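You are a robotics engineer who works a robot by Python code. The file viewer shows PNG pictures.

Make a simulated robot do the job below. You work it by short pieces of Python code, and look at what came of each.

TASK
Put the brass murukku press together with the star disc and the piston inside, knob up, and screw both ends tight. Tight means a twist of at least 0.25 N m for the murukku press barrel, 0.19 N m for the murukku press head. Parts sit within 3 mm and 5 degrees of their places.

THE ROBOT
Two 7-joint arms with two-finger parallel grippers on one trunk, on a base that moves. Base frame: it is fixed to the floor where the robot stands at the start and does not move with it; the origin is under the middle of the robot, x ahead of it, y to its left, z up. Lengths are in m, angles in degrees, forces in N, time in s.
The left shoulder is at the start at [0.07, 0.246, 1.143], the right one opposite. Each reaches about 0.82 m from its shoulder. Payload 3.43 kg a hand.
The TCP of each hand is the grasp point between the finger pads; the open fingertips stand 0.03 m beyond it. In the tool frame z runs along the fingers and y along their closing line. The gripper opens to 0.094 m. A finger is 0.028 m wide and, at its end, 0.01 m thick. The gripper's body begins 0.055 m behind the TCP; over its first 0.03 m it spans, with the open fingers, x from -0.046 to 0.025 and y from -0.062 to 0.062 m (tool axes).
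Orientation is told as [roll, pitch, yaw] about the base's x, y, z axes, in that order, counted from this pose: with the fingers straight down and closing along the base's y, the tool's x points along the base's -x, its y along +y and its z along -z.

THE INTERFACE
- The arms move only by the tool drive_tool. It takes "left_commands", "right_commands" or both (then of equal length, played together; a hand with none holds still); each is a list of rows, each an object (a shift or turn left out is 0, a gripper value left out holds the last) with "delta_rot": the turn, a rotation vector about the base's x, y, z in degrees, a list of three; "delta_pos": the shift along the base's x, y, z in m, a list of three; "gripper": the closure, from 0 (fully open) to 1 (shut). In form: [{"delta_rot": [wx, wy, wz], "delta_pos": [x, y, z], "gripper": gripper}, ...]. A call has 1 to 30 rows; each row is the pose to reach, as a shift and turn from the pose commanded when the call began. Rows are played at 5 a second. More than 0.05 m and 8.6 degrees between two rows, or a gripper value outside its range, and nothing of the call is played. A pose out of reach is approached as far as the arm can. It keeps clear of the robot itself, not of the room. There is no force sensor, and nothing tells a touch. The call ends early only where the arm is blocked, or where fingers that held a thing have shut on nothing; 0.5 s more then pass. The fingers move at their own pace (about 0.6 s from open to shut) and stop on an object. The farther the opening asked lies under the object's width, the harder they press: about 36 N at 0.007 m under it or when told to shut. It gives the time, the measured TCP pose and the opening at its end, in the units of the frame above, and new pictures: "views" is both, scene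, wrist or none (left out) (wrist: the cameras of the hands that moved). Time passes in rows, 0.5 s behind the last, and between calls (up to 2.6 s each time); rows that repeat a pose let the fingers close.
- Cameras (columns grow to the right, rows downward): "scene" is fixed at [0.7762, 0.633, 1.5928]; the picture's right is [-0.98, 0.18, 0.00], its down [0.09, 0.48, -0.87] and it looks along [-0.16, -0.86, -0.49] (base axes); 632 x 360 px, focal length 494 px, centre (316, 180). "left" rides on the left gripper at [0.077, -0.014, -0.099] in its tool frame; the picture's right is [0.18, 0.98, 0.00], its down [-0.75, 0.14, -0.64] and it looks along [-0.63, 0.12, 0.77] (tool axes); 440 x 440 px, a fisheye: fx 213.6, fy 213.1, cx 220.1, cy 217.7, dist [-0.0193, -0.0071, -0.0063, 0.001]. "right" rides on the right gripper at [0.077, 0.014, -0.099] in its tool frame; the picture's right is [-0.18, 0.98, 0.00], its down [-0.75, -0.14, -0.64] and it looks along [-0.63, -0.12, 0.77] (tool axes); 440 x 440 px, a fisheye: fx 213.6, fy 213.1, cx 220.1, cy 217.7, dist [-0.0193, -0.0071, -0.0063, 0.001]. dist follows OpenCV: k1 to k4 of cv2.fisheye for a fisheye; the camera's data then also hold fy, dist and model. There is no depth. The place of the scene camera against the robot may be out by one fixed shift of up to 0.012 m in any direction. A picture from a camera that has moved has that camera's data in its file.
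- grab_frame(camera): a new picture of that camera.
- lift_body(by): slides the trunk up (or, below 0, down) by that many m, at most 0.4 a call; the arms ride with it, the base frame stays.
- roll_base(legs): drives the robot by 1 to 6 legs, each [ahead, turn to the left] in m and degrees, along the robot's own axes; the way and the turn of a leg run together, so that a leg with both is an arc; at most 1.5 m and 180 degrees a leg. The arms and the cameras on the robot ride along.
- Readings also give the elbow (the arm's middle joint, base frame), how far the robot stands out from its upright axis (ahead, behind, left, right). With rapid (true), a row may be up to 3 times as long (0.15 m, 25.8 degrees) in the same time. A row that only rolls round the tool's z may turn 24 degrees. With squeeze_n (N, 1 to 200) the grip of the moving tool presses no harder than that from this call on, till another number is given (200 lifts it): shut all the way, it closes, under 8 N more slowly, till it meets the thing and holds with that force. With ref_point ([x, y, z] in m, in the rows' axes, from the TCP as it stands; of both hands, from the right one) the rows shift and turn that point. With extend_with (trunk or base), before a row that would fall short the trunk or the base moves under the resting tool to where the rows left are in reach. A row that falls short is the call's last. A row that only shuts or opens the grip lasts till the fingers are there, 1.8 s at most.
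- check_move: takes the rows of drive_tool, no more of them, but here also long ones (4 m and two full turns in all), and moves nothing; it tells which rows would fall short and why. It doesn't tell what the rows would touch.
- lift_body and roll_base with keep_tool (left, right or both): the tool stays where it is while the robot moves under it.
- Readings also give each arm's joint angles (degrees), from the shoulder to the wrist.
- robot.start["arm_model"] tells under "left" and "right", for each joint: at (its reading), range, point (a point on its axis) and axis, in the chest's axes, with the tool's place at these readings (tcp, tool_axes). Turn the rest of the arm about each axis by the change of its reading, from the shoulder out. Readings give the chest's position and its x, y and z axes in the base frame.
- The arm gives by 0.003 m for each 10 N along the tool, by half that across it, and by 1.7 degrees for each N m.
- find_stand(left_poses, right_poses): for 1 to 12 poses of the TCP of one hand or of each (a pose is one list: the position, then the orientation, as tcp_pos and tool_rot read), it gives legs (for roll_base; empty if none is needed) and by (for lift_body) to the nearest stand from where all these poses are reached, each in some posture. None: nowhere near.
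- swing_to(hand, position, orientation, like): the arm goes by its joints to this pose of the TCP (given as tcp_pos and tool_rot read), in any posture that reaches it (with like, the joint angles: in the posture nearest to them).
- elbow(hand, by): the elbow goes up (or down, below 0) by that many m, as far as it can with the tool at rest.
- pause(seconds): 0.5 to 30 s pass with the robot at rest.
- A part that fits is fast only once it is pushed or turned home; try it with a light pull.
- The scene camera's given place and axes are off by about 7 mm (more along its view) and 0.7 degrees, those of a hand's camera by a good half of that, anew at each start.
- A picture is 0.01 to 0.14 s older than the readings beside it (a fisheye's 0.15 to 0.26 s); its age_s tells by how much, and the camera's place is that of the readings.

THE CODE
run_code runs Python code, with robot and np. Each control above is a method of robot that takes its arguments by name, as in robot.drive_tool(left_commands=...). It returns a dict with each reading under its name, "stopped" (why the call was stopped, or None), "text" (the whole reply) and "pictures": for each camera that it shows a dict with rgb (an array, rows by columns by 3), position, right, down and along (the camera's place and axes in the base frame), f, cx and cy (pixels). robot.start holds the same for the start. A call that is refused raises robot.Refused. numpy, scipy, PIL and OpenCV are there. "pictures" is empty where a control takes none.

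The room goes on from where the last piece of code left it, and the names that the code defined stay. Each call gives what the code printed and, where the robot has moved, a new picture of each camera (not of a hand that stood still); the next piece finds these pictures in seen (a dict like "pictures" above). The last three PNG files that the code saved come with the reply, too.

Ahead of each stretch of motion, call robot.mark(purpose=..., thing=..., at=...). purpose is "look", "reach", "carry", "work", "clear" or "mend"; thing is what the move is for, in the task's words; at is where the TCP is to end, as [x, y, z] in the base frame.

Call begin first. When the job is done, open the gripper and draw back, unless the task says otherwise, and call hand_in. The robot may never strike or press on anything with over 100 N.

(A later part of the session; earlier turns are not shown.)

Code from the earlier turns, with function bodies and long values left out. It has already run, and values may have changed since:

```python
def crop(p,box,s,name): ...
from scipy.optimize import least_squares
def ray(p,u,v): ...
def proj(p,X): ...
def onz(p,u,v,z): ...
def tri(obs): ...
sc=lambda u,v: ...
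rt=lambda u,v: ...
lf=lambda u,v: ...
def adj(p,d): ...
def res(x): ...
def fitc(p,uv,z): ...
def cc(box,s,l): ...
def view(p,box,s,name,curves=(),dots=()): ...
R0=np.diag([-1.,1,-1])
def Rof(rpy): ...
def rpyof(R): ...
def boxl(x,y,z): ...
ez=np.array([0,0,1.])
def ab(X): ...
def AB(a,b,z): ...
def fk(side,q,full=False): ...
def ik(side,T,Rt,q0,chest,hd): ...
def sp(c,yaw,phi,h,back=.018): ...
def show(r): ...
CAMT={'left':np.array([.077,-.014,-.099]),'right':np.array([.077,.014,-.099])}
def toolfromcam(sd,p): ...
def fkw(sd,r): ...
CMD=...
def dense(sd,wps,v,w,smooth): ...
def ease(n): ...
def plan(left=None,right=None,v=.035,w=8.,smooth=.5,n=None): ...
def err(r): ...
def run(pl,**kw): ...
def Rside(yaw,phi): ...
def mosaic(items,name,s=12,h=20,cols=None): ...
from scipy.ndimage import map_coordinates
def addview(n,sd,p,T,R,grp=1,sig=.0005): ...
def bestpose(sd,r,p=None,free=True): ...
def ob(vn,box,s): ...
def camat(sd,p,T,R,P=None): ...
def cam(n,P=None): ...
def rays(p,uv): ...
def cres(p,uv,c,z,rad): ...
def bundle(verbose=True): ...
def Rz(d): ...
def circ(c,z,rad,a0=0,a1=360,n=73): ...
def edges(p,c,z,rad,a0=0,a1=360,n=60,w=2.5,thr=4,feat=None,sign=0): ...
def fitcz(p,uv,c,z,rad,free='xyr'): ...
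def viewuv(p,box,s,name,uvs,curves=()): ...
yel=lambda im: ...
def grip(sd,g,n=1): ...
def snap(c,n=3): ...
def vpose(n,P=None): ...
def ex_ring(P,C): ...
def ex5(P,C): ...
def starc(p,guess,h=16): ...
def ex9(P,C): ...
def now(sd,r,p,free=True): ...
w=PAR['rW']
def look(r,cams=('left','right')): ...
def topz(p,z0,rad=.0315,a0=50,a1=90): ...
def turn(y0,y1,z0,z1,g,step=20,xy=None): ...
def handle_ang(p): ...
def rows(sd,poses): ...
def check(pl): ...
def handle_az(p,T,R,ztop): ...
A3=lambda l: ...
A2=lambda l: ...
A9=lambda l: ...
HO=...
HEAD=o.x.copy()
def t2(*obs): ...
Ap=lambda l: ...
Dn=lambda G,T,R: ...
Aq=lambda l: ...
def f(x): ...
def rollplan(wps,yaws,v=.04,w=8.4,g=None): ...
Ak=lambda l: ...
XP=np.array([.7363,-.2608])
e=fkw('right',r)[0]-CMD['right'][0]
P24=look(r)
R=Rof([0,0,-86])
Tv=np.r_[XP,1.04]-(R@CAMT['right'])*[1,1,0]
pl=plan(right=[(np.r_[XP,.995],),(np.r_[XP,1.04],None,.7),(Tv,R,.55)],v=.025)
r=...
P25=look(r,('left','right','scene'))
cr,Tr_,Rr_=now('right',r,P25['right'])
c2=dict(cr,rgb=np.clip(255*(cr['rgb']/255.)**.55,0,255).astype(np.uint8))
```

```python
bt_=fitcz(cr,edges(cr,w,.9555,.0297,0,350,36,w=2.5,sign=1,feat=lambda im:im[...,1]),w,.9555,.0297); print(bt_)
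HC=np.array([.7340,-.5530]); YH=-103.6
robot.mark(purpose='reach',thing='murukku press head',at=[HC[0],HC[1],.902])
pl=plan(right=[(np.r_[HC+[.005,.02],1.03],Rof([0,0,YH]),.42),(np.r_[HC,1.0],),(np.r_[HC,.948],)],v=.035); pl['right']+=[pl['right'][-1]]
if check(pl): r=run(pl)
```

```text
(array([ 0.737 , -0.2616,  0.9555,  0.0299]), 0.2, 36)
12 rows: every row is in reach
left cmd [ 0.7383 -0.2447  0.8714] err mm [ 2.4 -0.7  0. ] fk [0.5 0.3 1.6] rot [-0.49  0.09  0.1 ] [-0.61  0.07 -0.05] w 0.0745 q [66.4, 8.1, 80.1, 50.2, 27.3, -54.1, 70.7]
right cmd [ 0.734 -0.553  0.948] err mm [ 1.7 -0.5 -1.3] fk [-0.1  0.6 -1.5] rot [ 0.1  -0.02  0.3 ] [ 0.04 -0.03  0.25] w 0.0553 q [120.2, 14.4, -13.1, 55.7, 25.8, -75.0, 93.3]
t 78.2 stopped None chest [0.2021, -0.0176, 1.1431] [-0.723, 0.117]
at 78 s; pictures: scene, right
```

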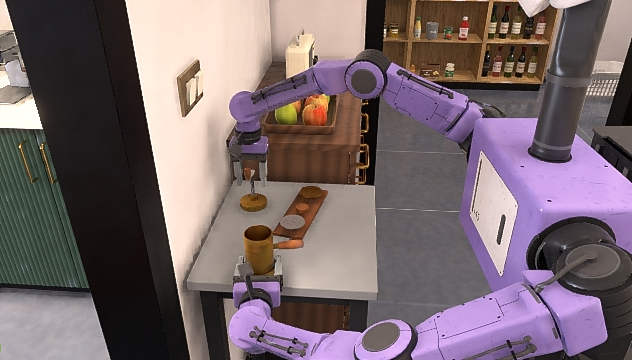

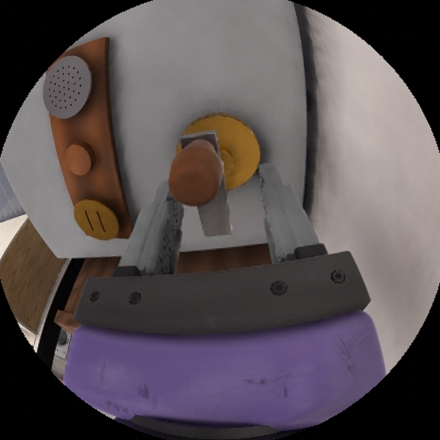

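```python
P26=look(r,('left','right','scene')); r26=r
addview('r26','right',P26['right'],*bestpose('right',r,P26['right']))
cr=cam('r26')
D=[circ(HC,.865,.0378),circ(HC,.8503,.038),circ(HC,.8784,.012,n=25),circ([.7437,-.512],.9853,.007,n=13),[[.7246,-.5587,.9549],[.7394,-.5623,.9555]]]
view(cr,(140,100,290,290),6,'a.png',[],D)
crop(P26['right'],(170,110,270,200),10,'b.png')
crop(P26['scene'],(215,110,295,220),9,'c.png')
```

```text
at 78 s; pictures: a.png, b.png, c.png
```

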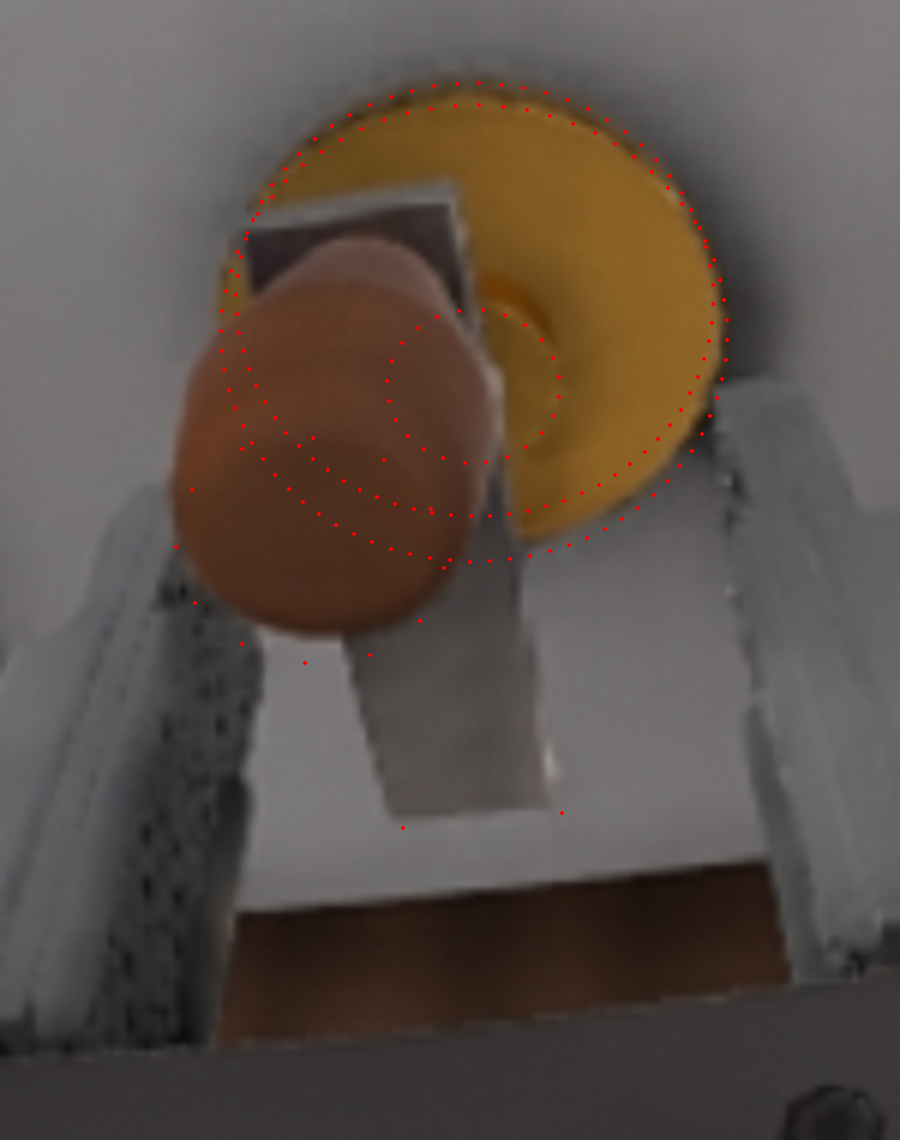

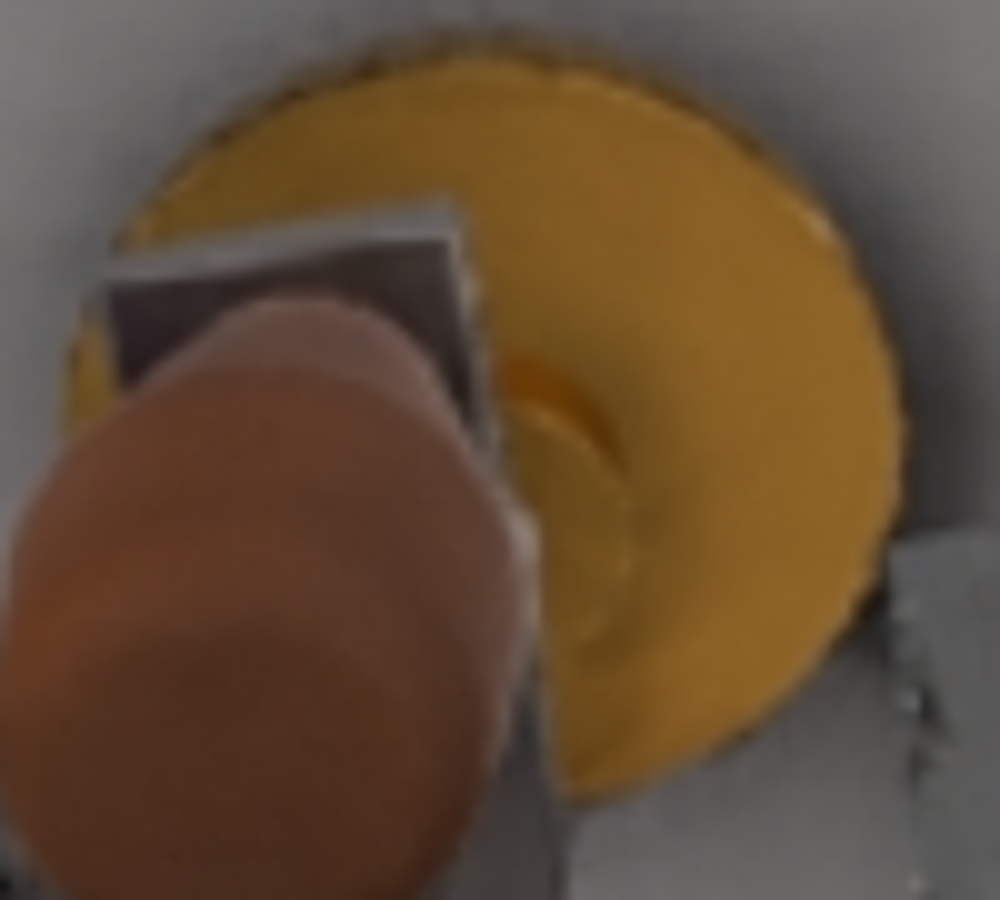

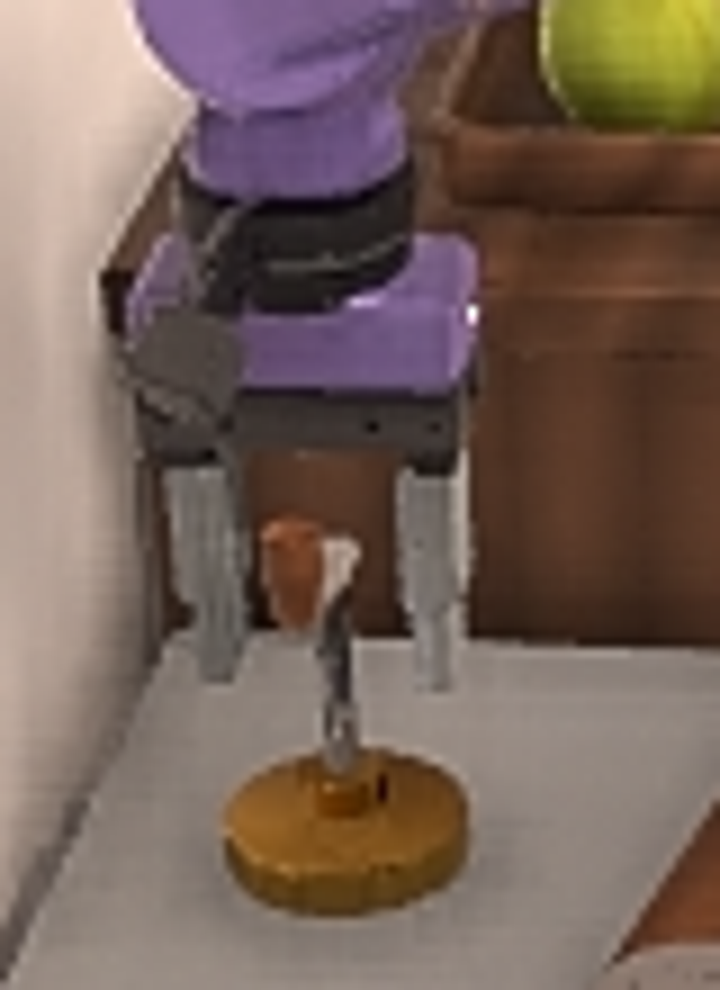

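```python
A26=lambda l:np.array(cc((170,110),10,l)); B26=lambda l:np.array(cc((140,100),6,l))
HO2=HO+[('r26','t',A26([(70,400),(150,215),(300,100),(480,58),(680,100),(820,215),(905,430),(860,620),(730,750),(590,805)])),('r26','bt',A26([(520,400),(600,450),(637,530),(610,620)])),('r26','bb',A26([(520,352),(580,385),(620,440)])),
 ('s','t',np.array(cc((230,160),9,[(88,375),(130,322),(300,315),(335,360),(290,412),(200,432),(120,415)]))),('s','b',np.array(cc((230,160),9,[(130,452),(205,467),(290,445)])))]
CO=[('r26',(-1,1),B26([(392,818)])),('r26',(-1,-1),B26([(552,806)])),('r26',(1,1),A26([(98,280)])),('r26',(1,-1),A26([(458,228)])),('r3',(-1,1),A3([(65,692)])),('r2',(-1,1),A2([(118,605)])),('r3',(-1,-1),A3([(45,702)])),('r2',(-1,-1),A2([(73,640)]))]
vs=['r2','r3','l9','s']
def f(x):
    C={vn:adj(cam(vn),np.r_[x[13+3*i:16+3*i],0,0,0]) for i,vn in enumerate(vs)}; C['r26']=cam('r26')
    d=dict(t=(x[2],x[5]),b=(x[3],x[6]),bb=(x[2],x[7]),bt=(x[4],x[7])); u=np.array([np.cos(x[9]),np.sin(x[9])]); v=np.array([-u[1],u[0]])
    r=[cres(C[vn],uv,x[:2],*d[k])/.4 for vn,k,uv in HO2]+[[(x[3]-.8503)/.001,(x[6]-x[5]-.0005)/.0005],x[13:]/.001]
    for vn,(a,b),uv in CO: r.append((proj(C[vn],np.r_[x[:2]+u*(x[10] if a>0 else -x[11])+v*b*x[12],x[8]])[0]-uv[0])/.4)
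    return np.concatenate(r)
o=least_squares(f,np.r_[HEAD,.955,1.333,.05,.008,.0075,np.zeros(12)],x_scale=.001,loss='soft_l1'); print(o.x[:13],np.degrees(o.x[9]),o.x[13:],np.abs(o.fun).mean()); HEAD2=o.x[:13].copy()
T26,R26=vpose('r26'); print(T26,HEAD2[:2]-T26[:2],'palm gap',T26[2]+.055-HEAD2[8])
```

```text
[ 0.7339 -0.5517  0.8639  0.8505  0.8786  0.0377  0.0388  0.0124  0.9544
  1.3082  0.0498  0.0088  0.0077] 74.95612137180234 [-0.0006 -0.0001 -0.0007 -0.0004  0.0006 -0.0008  0.0008 -0.0001  0.0006
  0.0006 -0.0002  0.0003] 1.0126422690216763
[ 0.7344 -0.5527  0.9468] [-0.0005  0.0009] palm gap 0.04742732678557693
at 78 s; pictures: none, as the robot has not moved
```

```python
Th=np.r_[HC+[-.0005,.0009],.9013]; Rh=Rof([0,0,-104.5])
pl=plan(right=[(Th,Rh,.55)],v=.015); pl['right']+=[(Th,Rh,.55),(Th,Rh,1.)]
r=run(pl,squeeze_n=200); P27=look(r,('left','right','scene')); r27=r
crop(P27['scene'],(215,120,295,220),9,'c.png')
cr,T27,R27=now('right',r,P27['right']); H=HEAD2
view(cr,(100,100,300,320),4.5,'a.png',[],[circ(H,H[2],H[5]),circ(H,H[3],H[6]),circ(H,H[4],H[7],n=25)])
```

```text
left cmd [ 0.7383 -0.2447  0.8714] err mm [ 2.3 -0.7  0. ] fk [1.  0.7 0.4] rot [-0.49  0.1   0.  ] [-0.52  0.19  0.13] w 0.0745 q [66.3, 8.1, 80.1, 50.1, 27.3, -54.0, 70.7]
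right cmd [ 0.7335 -0.5521  0.9013] err mm [ 2.  -0.9  0.3] fk [-0.1 -0.2  0.8] rot [ 0.08  0.29 -0.1 ] [ 0.14  0.37 -0.08] w 0.0251 q [114.8, 14.7, -12.5, 54.2, 25.7, -71.0, 92.7]
t 80.2 stopped None chest [0.202, -0.0173, 1.1431] [-0.723, 0.117]
at 80 s; pictures: scene, right, c.png, a.png
```

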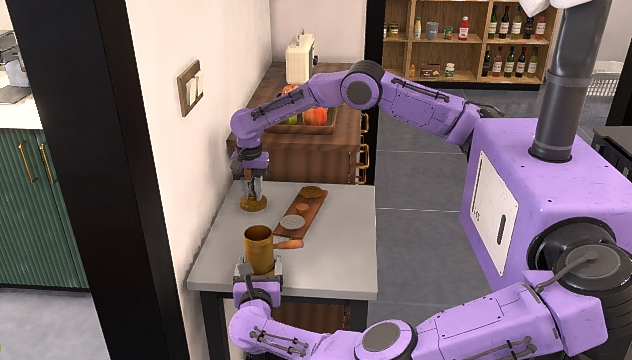

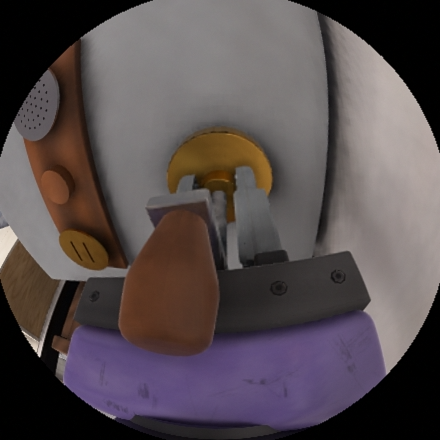

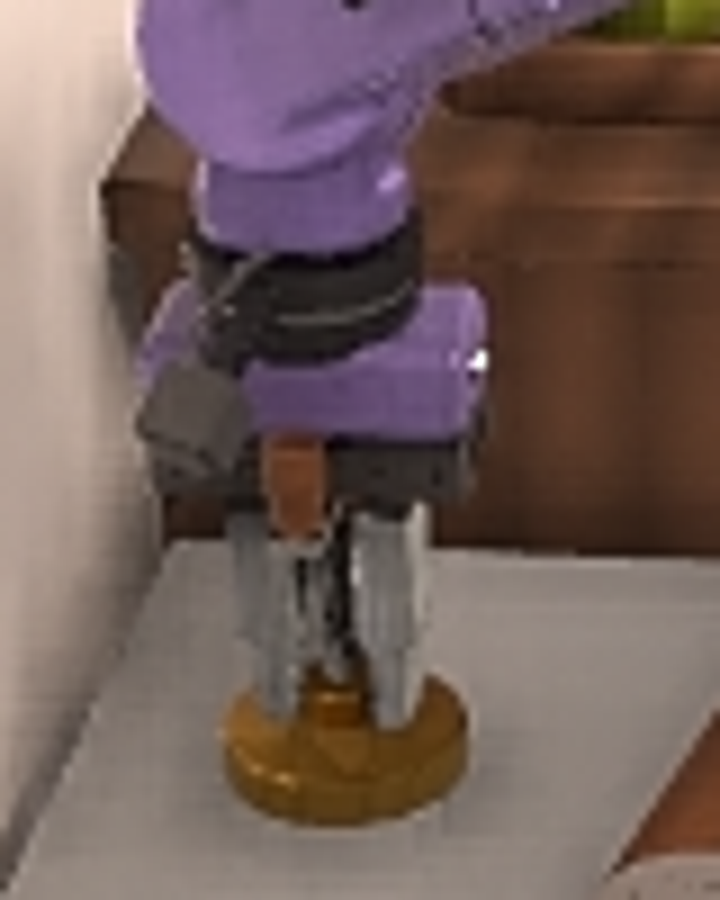

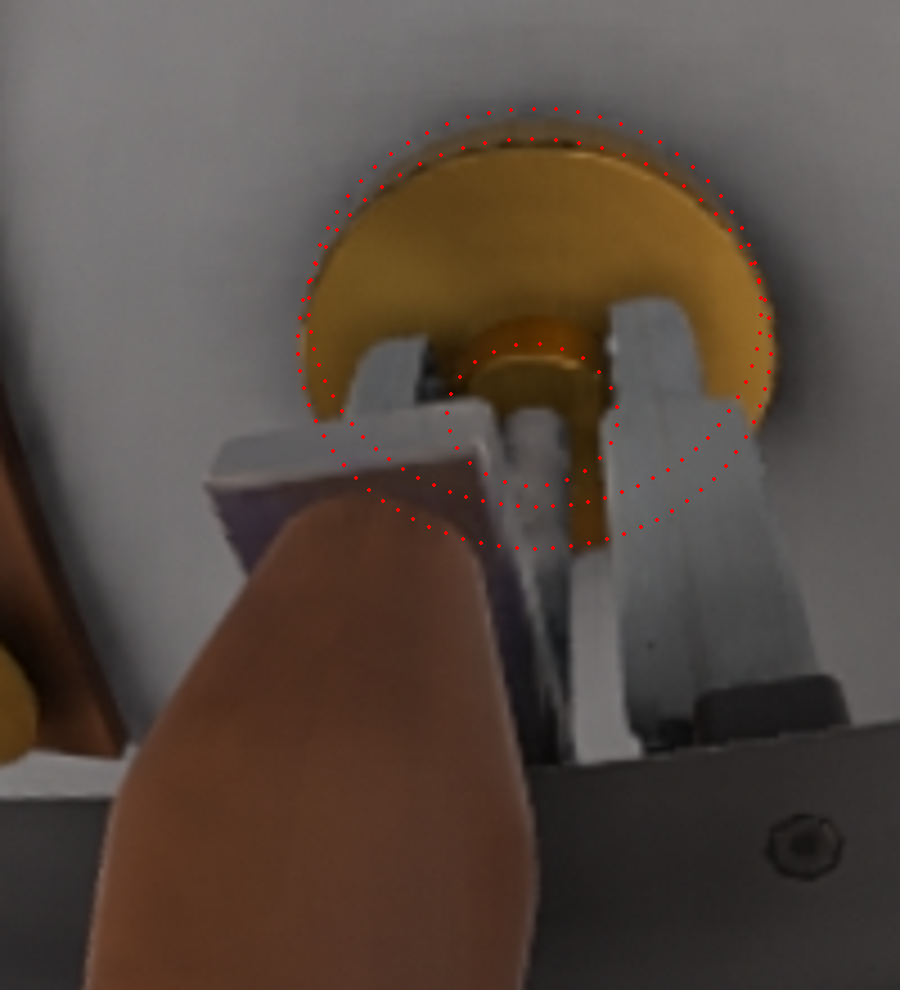

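```python
XB=np.array([.7366,-.2612])
robot.mark(purpose='carry',thing='murukku press head',at=[XB[0],XB[1],1.002])
pl=rollplan([Th+ez*.06,np.r_[.735,-.45,1.035],np.r_[XB,1.04],np.r_[XB,1.017]],(-104.5,20),v=.03)
pl['right']+=[pl['right'][-1]]
if check(pl): r=run(pl)
```

```text
18 rows: every row is in reach
left cmd [ 0.7383 -0.2447  0.8714] err mm [ 2.4 -0.8  0. ] fk [0.9 0.8 1. ] rot [-0.49  0.11  0.  ] [-0.47  0.14  0.01] w 0.0745 q [66.4, 8.1, 80.0, 50.1, 27.3, -54.1, 70.8]
right cmd [ 0.7366 -0.2612  1.017 ] err mm [ 3.  -0.9 -1.8] fk [ 0.7 -0.1 -0. ] rot [ 0.16 -0.15 -0.1 ] [ 0.12 -0.16 -0.09] w 0.0251 q [138.1, 4.9, 21.6, 80.9, 0.0, -72.5, 13.5]
t 84.0 stopped None chest [0.2023, -0.0175, 1.1434] [-0.723, 0.117]
at 84 s; pictures: scene, right
```

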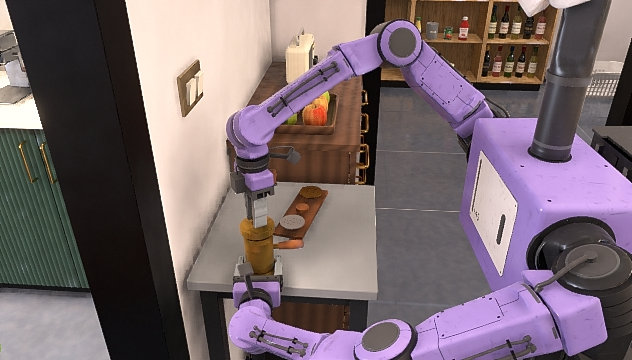

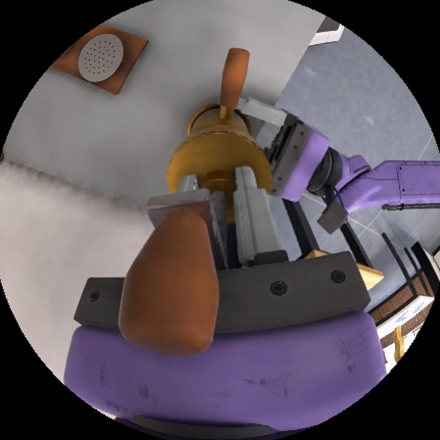

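```python
P28=look(r,('left','right','scene')); r28=r
cr,Tr_,Rr_=now('right',r,P28['right']); cl,Tl_,Rl_=now('left',r,P28['left'],False)
ht=np.array([0,0,.0505]); Q=Tr_+Rr_@ht; wb=np.array([.7371,-.2615]); print(Tr_,Q)
D=[circ(Q,Q[2],.038),circ(Q,Q[2]+.014,.0375),circ(wb,.9555,.0322)]
view(cl,(135,0,365,130),5,'a.png',[],D); crop(P28['left'],(135,0,365,130),5,'b.png')
view(cr,(140,80,300,240),6,'c.png',[],D+[circ(wb,.9435,.0322),circ(w,.8506,.0379)])
```

```text
[ 0.7375 -0.2613  1.0165] [ 0.7376 -0.2612  0.966 ]
at 84 s; pictures: a.png, b.png, c.png
```

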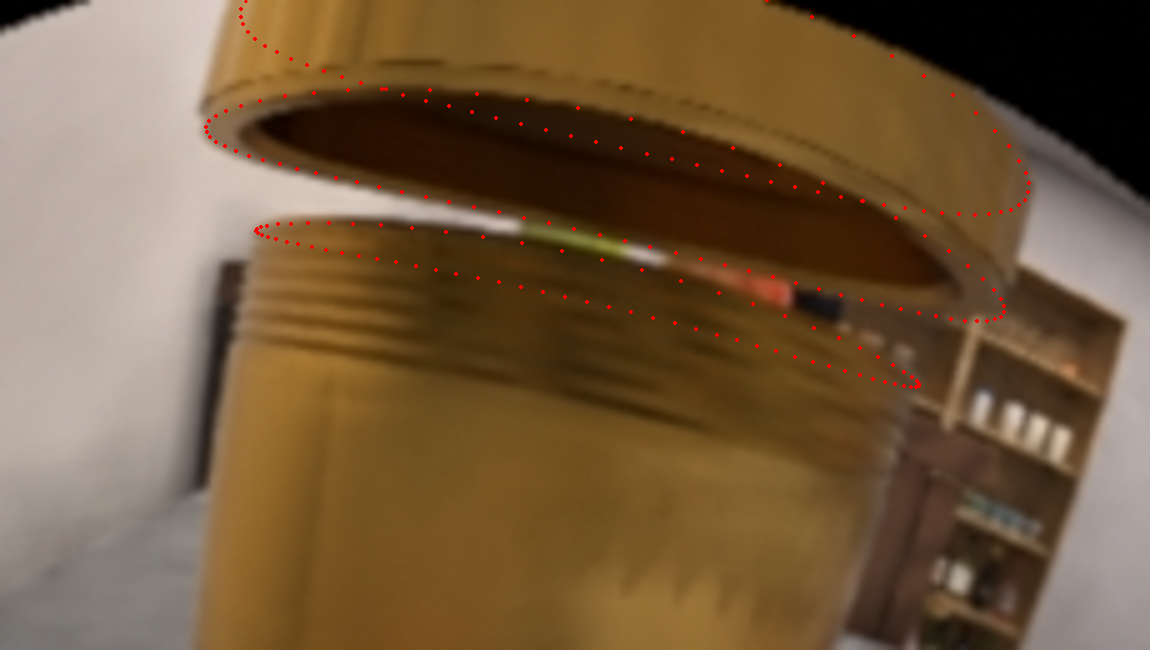

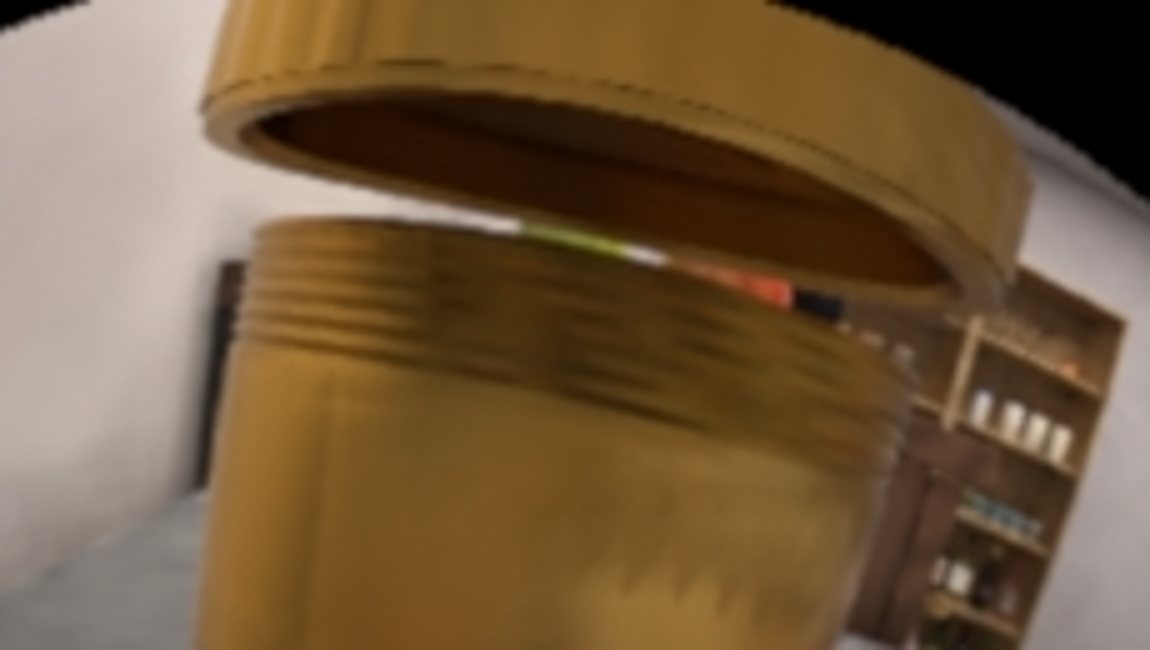

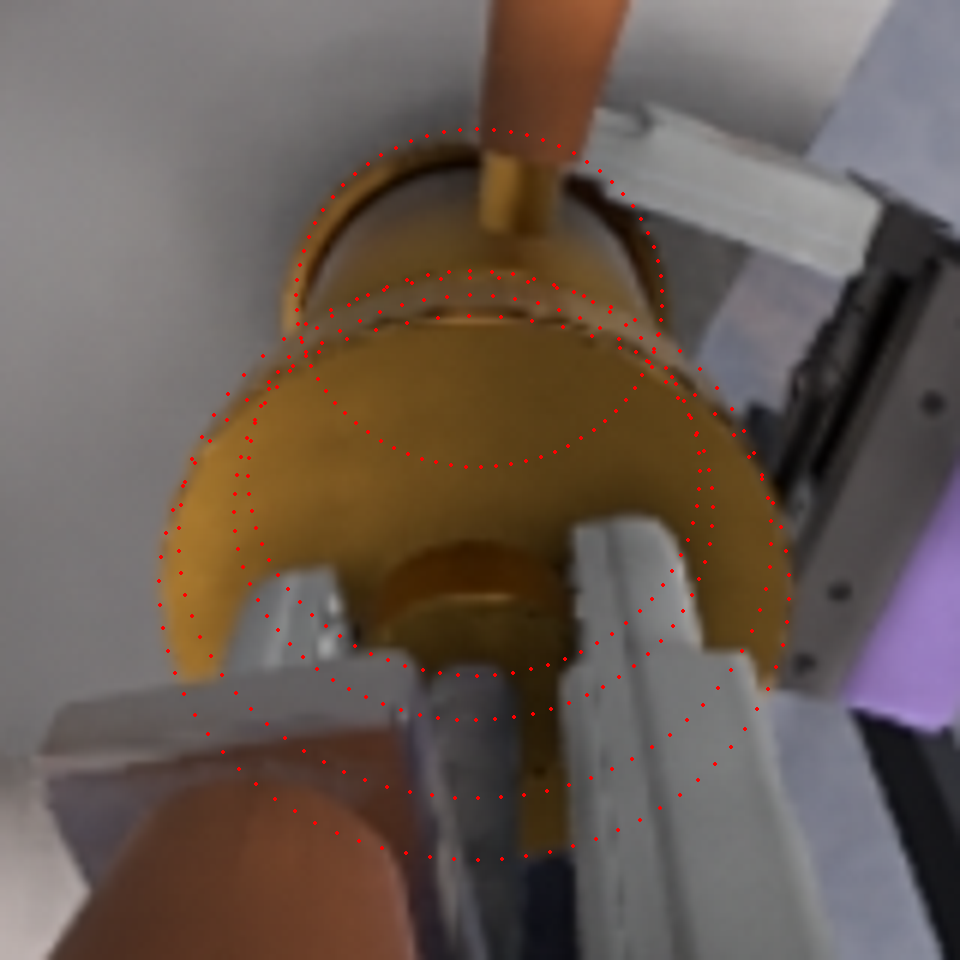

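```python
XB=np.array([.7368,-.2613])
pl={'right':turn(20,205,1.017,1.009,1.,20,XB)}; pl['right']+=[pl['right'][-1]]
if check(pl): r=run(pl)
P29=look(r,('left','right')); r29=r
cr,Tr_,Rr_=now('right',r,P29['right']); cl,Tl_,Rl_=now('left',r,P29['left'],False)
ht=np.array([0,0,.050]); Q=Tr_+Rr_@ht; print(Tr_,Q)
D=[circ(Q,Q[2],.038),circ(Q,Q[2]+.015,.0375),circ(wb,.9555,.0322)]
view(cl,(135,0,365,130),5,'a.png',[],D)
view(cr,(140,80,300,240),6,'c.png',[],D+[circ(w,.8506,.0379)])
```

```text
13 rows: every row is in reach
left cmd [ 0.7383 -0.2447  0.8714] err mm [ 2.4 -0.8  0. ] fk [0.5 0.4 0.5] rot [-0.59  0.13 -0.1 ] [-0.47  0.21  0.  ] w 0.0745 q [66.4, 8.1, 80.0, 50.2, 27.3, -54.0, 70.8]
right cmd [ 0.7368 -0.2613  1.009 ] err mm [ 3.3 -2.  -1.7] fk [ 0.7 -0.4 -0.3] rot [-0.14 -0.18 -0.  ] [-0.13 -0.05 -0.11] w 0.0251 q [115.8, 28.4, 61.8, 81.0, -36.3, -95.4, -141.4]
t 87.0 stopped None chest [0.2023, -0.0174, 1.1428] [-0.723, 0.117]
[ 0.7379 -0.2618  1.0086] [ 0.738  -0.2619  0.9586]
at 87 s; pictures: scene, right, a.png, c.png
```

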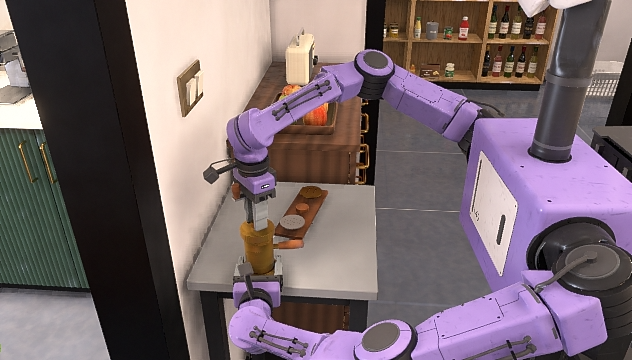

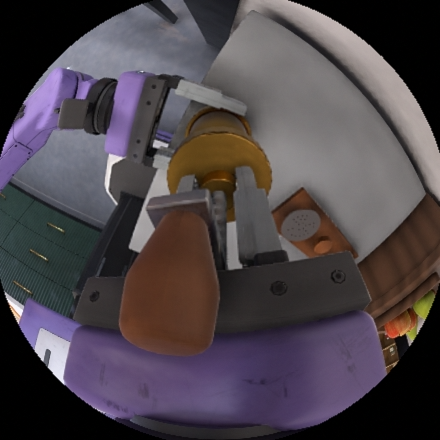

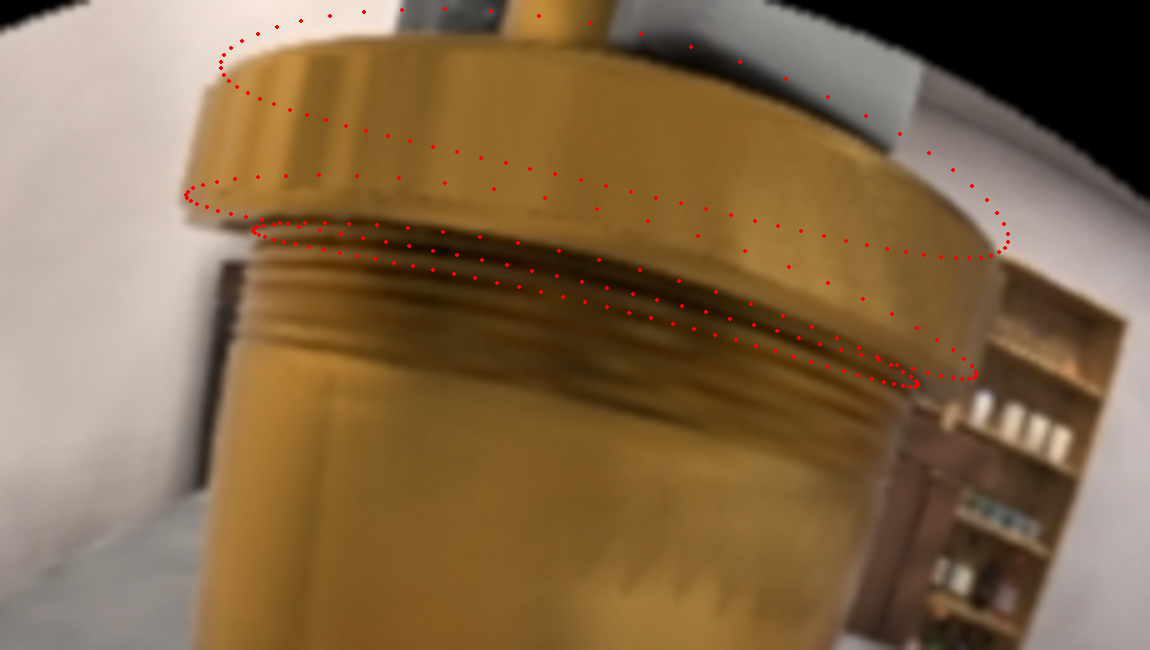

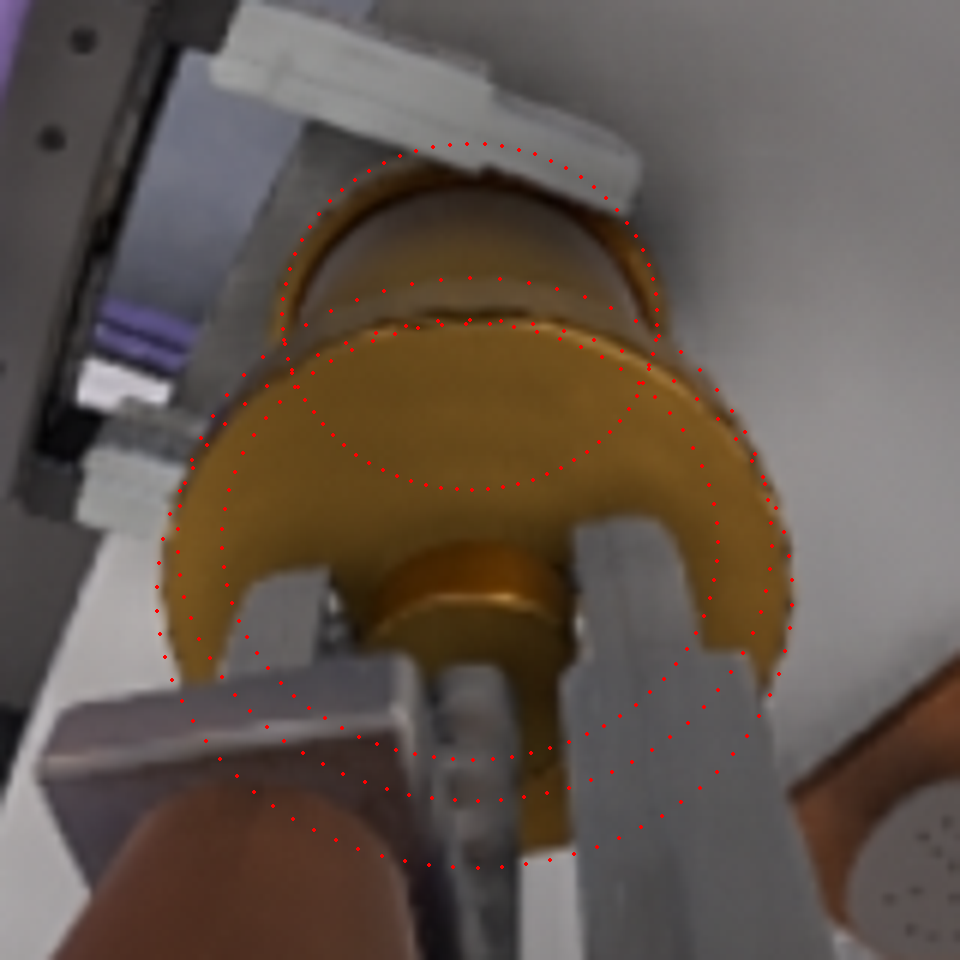

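```python
XB=np.array([.7360,-.2612])
def capz(p,z0,c=None,a0=35,a1=115,ww=8):
    c=dict(cl if c is None else c,rgb=p['rgb']); uv=edges(c,wb,z0,.0372,a0,a1,30,w=ww,feat=lambda im:im[...,0]-im[...,2],thr=6)
    return fitcz(c,uv,wb,z0,.0372,'z')
print(capz(P29['left'],.9715))
R=CMD['right'][1]
pl={'right':[(np.r_[XB,z],R,1.) for z in(1.0088,1.0075,1.005,1.002,.9995,.998,.998)]}
r=run(pl); P30=look(r,('left','right')); r30=r
print(capz(P30['left'],.9635,ww=12))
crop(P30['left'],(135,0,365,130),5,'a.png')
```

```text
(array([ 0.7371, -0.2615,  0.9713,  0.0372]), 0.3, 29)
left cmd [ 0.7383 -0.2447  0.8714] err mm [ 2.3 -0.8  0. ] fk [ 0.6 -0.2  0.8] rot [-0.49  0.11  0.  ] [-0.49  0.17 -0.08] w 0.0745 q [66.4, 7.9, 80.0, 49.9, 27.3, -54.2, 70.9]
right cmd [ 0.736  -0.2612  0.998 ] err mm [ 3.4 -0.1  4.7] fk [ 1.2 -0.7  4. ] rot [ 0.13 -0.05 -0.2 ] [ 0.07 -0.13 -0.2 ] w 0.0251 q [115.3, 28.6, 61.5, 81.4, -37.1, -94.2, -141.7]
t 88.4 stopped None chest [0.2017, -0.0172, 1.143] [-0.723, 0.117]
(array([ 0.7371, -0.2615,  0.9657,  0.0372]), 0.41, 28)
at 88 s; pictures: scene, right, a.png
```

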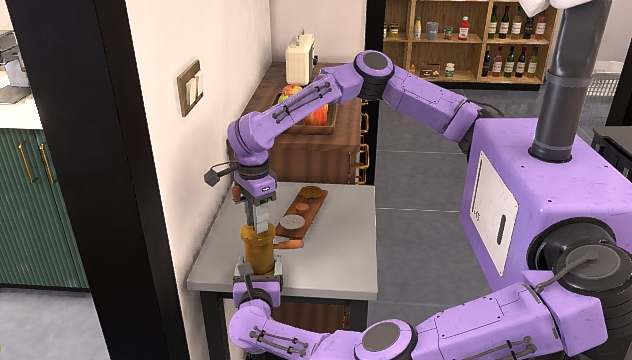

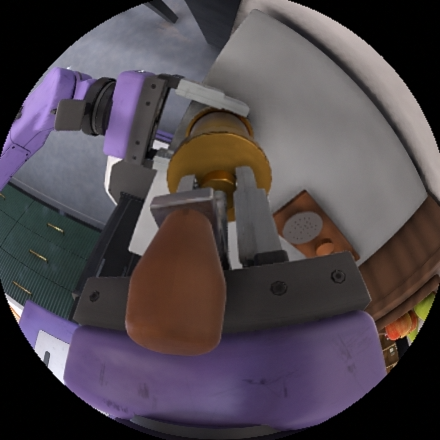

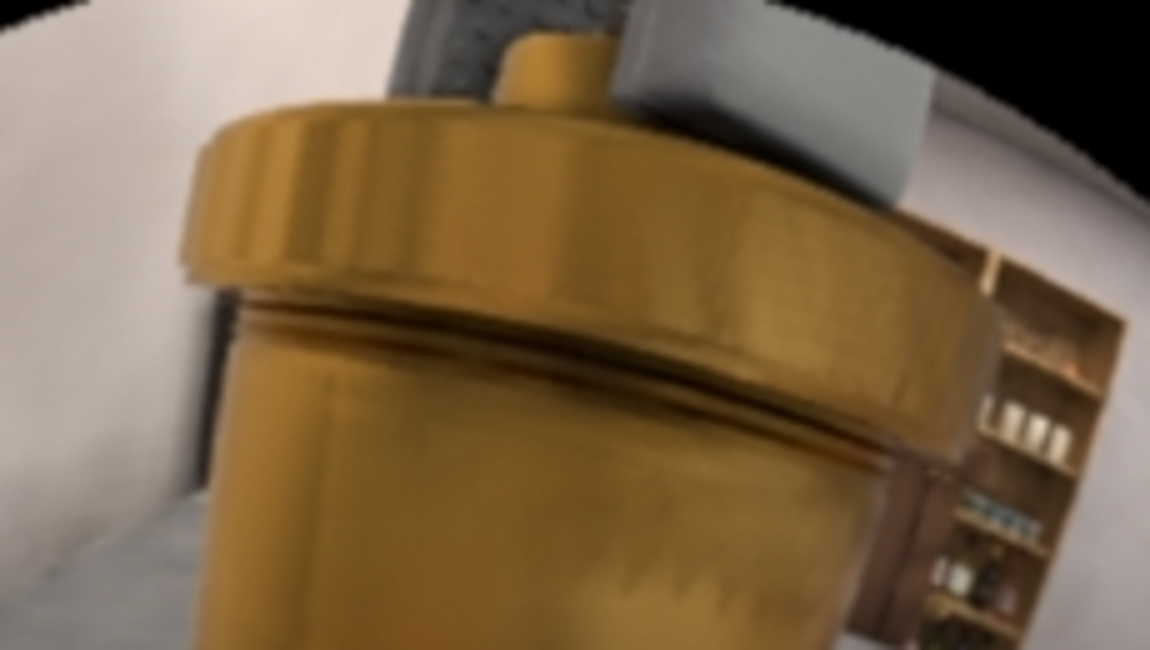

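```python
robot.mark(purpose='work',thing='murukku press head',at=[.7364,-.2611,.997])
XB=np.array([.7364,-.2611])
pl={'right':[(np.r_[XB,1.0],Rof([0,0,204]),1.)]+turn(204,-155,1.0,.998,1.,20,XB)}
if check(pl):
    r=run(pl); P31=look(r); r31=r
    print(capz(P31['left'],.9637,ww=10)); crop(P31['left'],(135,0,400,200),4,'a.png')
```

```text
21 rows: every row is in reach
left cmd [ 0.7383 -0.2447  0.8714] err mm [ 2.3 -0.8  0.1] fk [1.2 0.8 0.8] rot [-0.39  0.11 -0.3 ] [-0.29  0.11  0.01] w 0.0745 q [66.5, 8.1, 79.9, 50.1, 27.2, -54.0, 70.9]
right cmd [ 0.7364 -0.2611  0.998 ] err mm [ 2.2 -0.5  1.7] fk [0.7 0.2 2.6] rot [ 0.08 -0.18 -0.2 ] [ 0.08 -0.33 -0.1 ] w 0.0251 q [140.6, -16.1, -0.5, 81.7, 33.9, -68.6, 166.0]
t 93.0 stopped None chest [0.2019, -0.0175, 1.1434] [-0.723, 0.117]
(array([ 0.7371, -0.2615,  0.9636,  0.0372]), 0.38, 29)
at 93 s; pictures: scene, a.png
```

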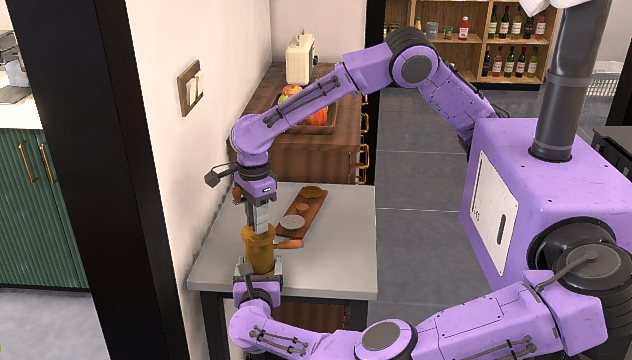

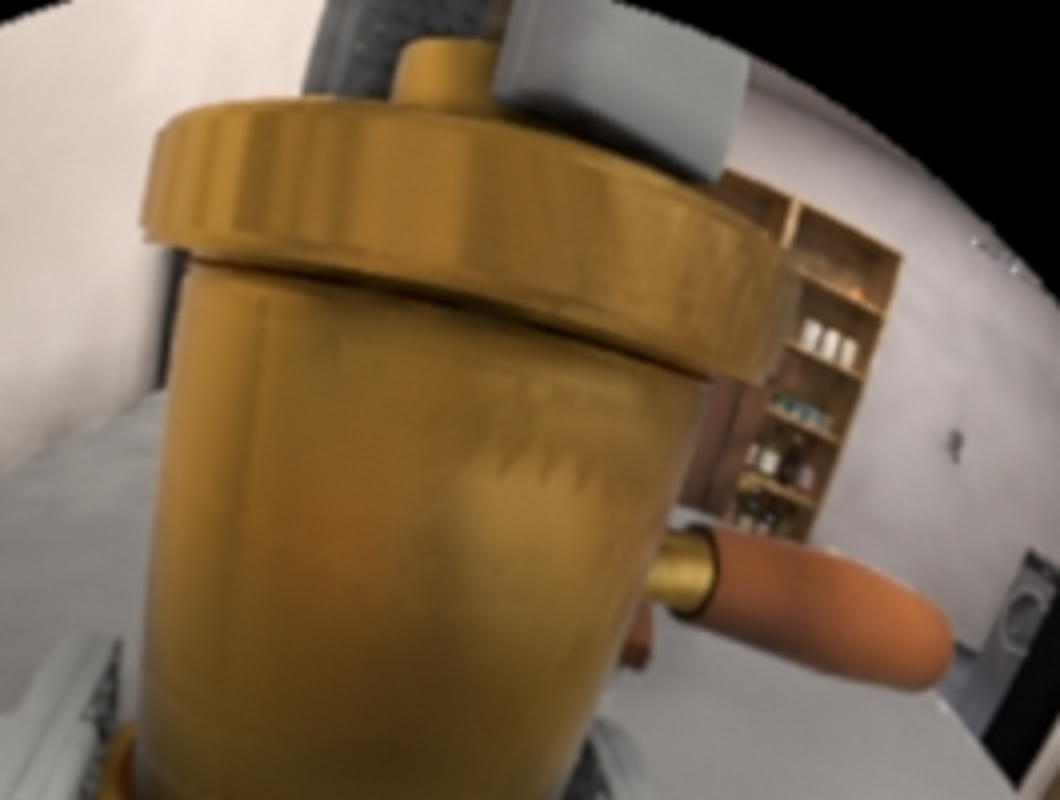

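```python
def knob_rel(p,zt):
    # knob azimuth against the tool's x (deg, counter-clockwise from above), knob middle at height zt over the TCP
    c=camat('right',p,np.zeros(3),R0); im=p['rgb'].astype(float); a=np.radians(np.arange(135,225,.25))
    q=proj(c,np.stack([.0415*np.cos(a),.0415*np.sin(a),np.full(len(a),zt)],1))
    v=np.array([map_coordinates(im[...,i],[q[:,1],q[:,0]],order=1) for i in range(3)]); m=(v[0]>1.2*v[1])&(v[0]>1.3*v[2])
    return round(float(np.degrees(a[m].mean())-180),1)
print([knob_rel(P['right'],.07) for P in(P27,P29,P30,P31)])
def line(T0,T1,y0,y1,g,n): return [(T0+(T1-T0)*u,Rof([0,0,y0+(y1-y0)*u]),g) for u in ease(n)]
def regrip(y0,y1,zg,ztop,zstop):
    T0=CMD['right'][0]; Tt=np.r_[XB,ztop]
    return [(T0+ez*.002,Rof([0,0,y0]),1.),(T0+ez*.002,Rof([0,0,y0]),.55)]+line(T0+ez*.002,Tt,y0,y0,.55,5)+turn(y0,y1,ztop,ztop,.55,23.5,XB)+line(Tt,np.r_[XB,zstop],y1,y1,.55,5)
pl={'right':regrip(-155,205,1.0,1.123,1.0005)}
check(pl)
crop(P31['right'],(100,100,300,380),3,'a.png')
```

```text
[5.4, 5.2, 2.6, 3.2]
30 rows: right hand would fall short: row 6, 7, 26 (row 6: the arm would meet the robot's body; short by 0.005 m and 0.0 degrees; another posture of the arm reaches the last pose; with extend_with the robot looks for a place from which the rows are in reach)
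at 93 s; pictures: scene, a.png
```

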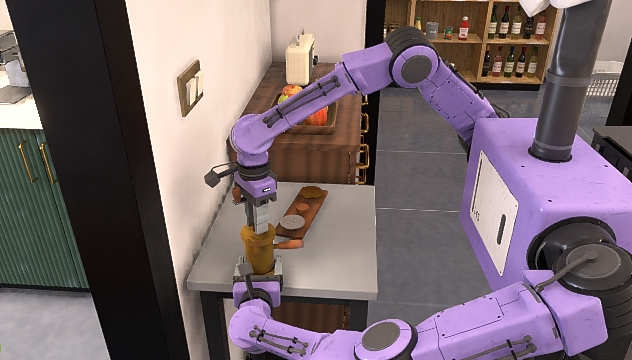

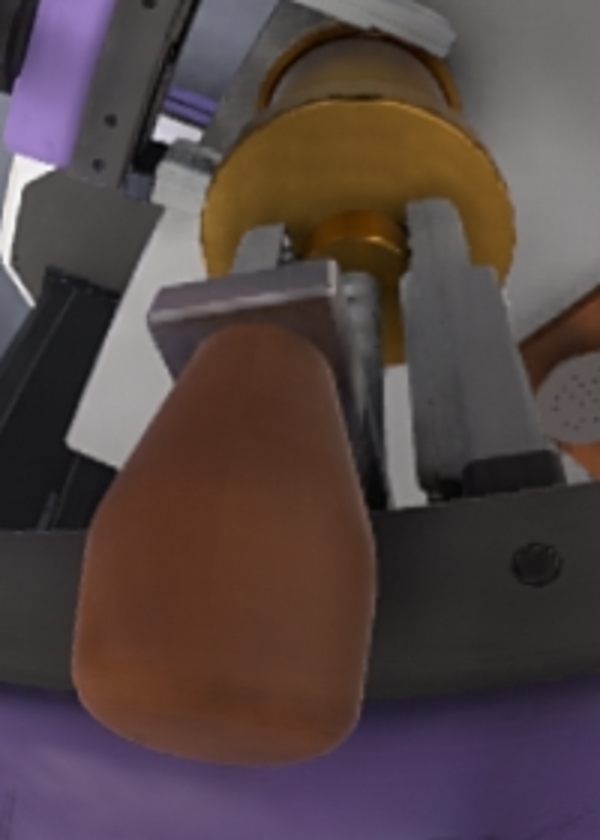

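```python
def regrip(y0,y1,ztop,zstop,d0=16,d1=10):
    T0=CMD['right'][0]; Tt=np.r_[XB,ztop]
    return [(T0+ez*.002,Rof([0,0,y0]),1.),(T0+ez*.002,Rof([0,0,y0]),.52)]+line(T0+ez*.002,Tt,y0,y0+d0,.52,5)+turn(y0+d0,y1-d1,ztop,ztop,.52,23.5,XB)+line(Tt,np.r_[XB,zstop],y1-d1,y1,.52,6)
pl={'right':regrip(-155,205,1.123,1.008)}
ok=check(pl)
```

```text
30 rows: every row is in reach
at 93 s; pictures: scene
```

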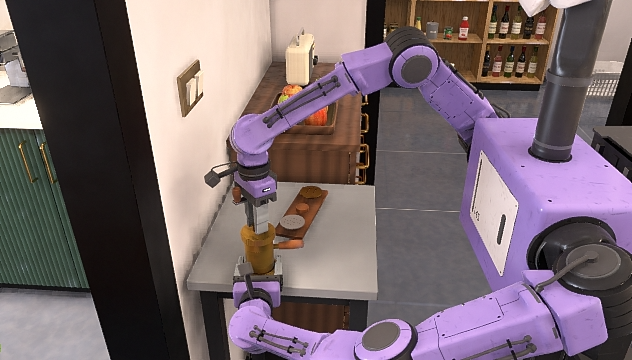

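```python
full=pl['right']
r=run({'right':full[:-6]}); P32=look(r,('left','right','scene'))
cr,Tr_,Rr_=now('right',r,P32['right'])
def crank(c,zc,az):
    u=np.array([np.cos(np.radians(az)),np.sin(np.radians(az))]); v=np.array([-u[1],u[0]]); z=zc+.0895
    return [circ(c,zc,.0375),[np.r_[c+u*a+v*b,z] for a in(.0498,-.0088) for b in(-.0077,.0077)],circ(c+u*.0415,z+.03,.007,n=13)]
view(cr,(140,90,300,260),5.5,'a.png',[],crank(wb,.9636,22.5)); print(capz(P32['left'],.9637,ww=10))
```

```text
left cmd [ 0.7383 -0.2447  0.8714] err mm [ 2.3 -0.8  0. ] fk [ 1.   0.7 -0.8] rot [-0.39  0.11 -0.1 ] [-0.36  0.13  0.05] w 0.0745 q [66.3, 8.0, 80.0, 49.9, 27.2, -54.1, 70.8]
right cmd [ 0.7364 -0.2611  1.123 ] err mm [ 1.8 -1.4  0.8] fk [ 0.2 -0.  -0.8] rot [ 0.15 -0.17  0.1 ] [ 0.17 -0.12  0.28] w 0.0447 q [115.2, 28.4, 79.9, 73.2, -27.5, -121.7, -119.0]
t 98.6 stopped None chest [0.2027, -0.0169, 1.1429] [-0.723, 0.117]
(array([ 0.7371, -0.2615,  0.9635,  0.0372]), 0.27, 26)
at 99 s; pictures: scene, right, a.png
```

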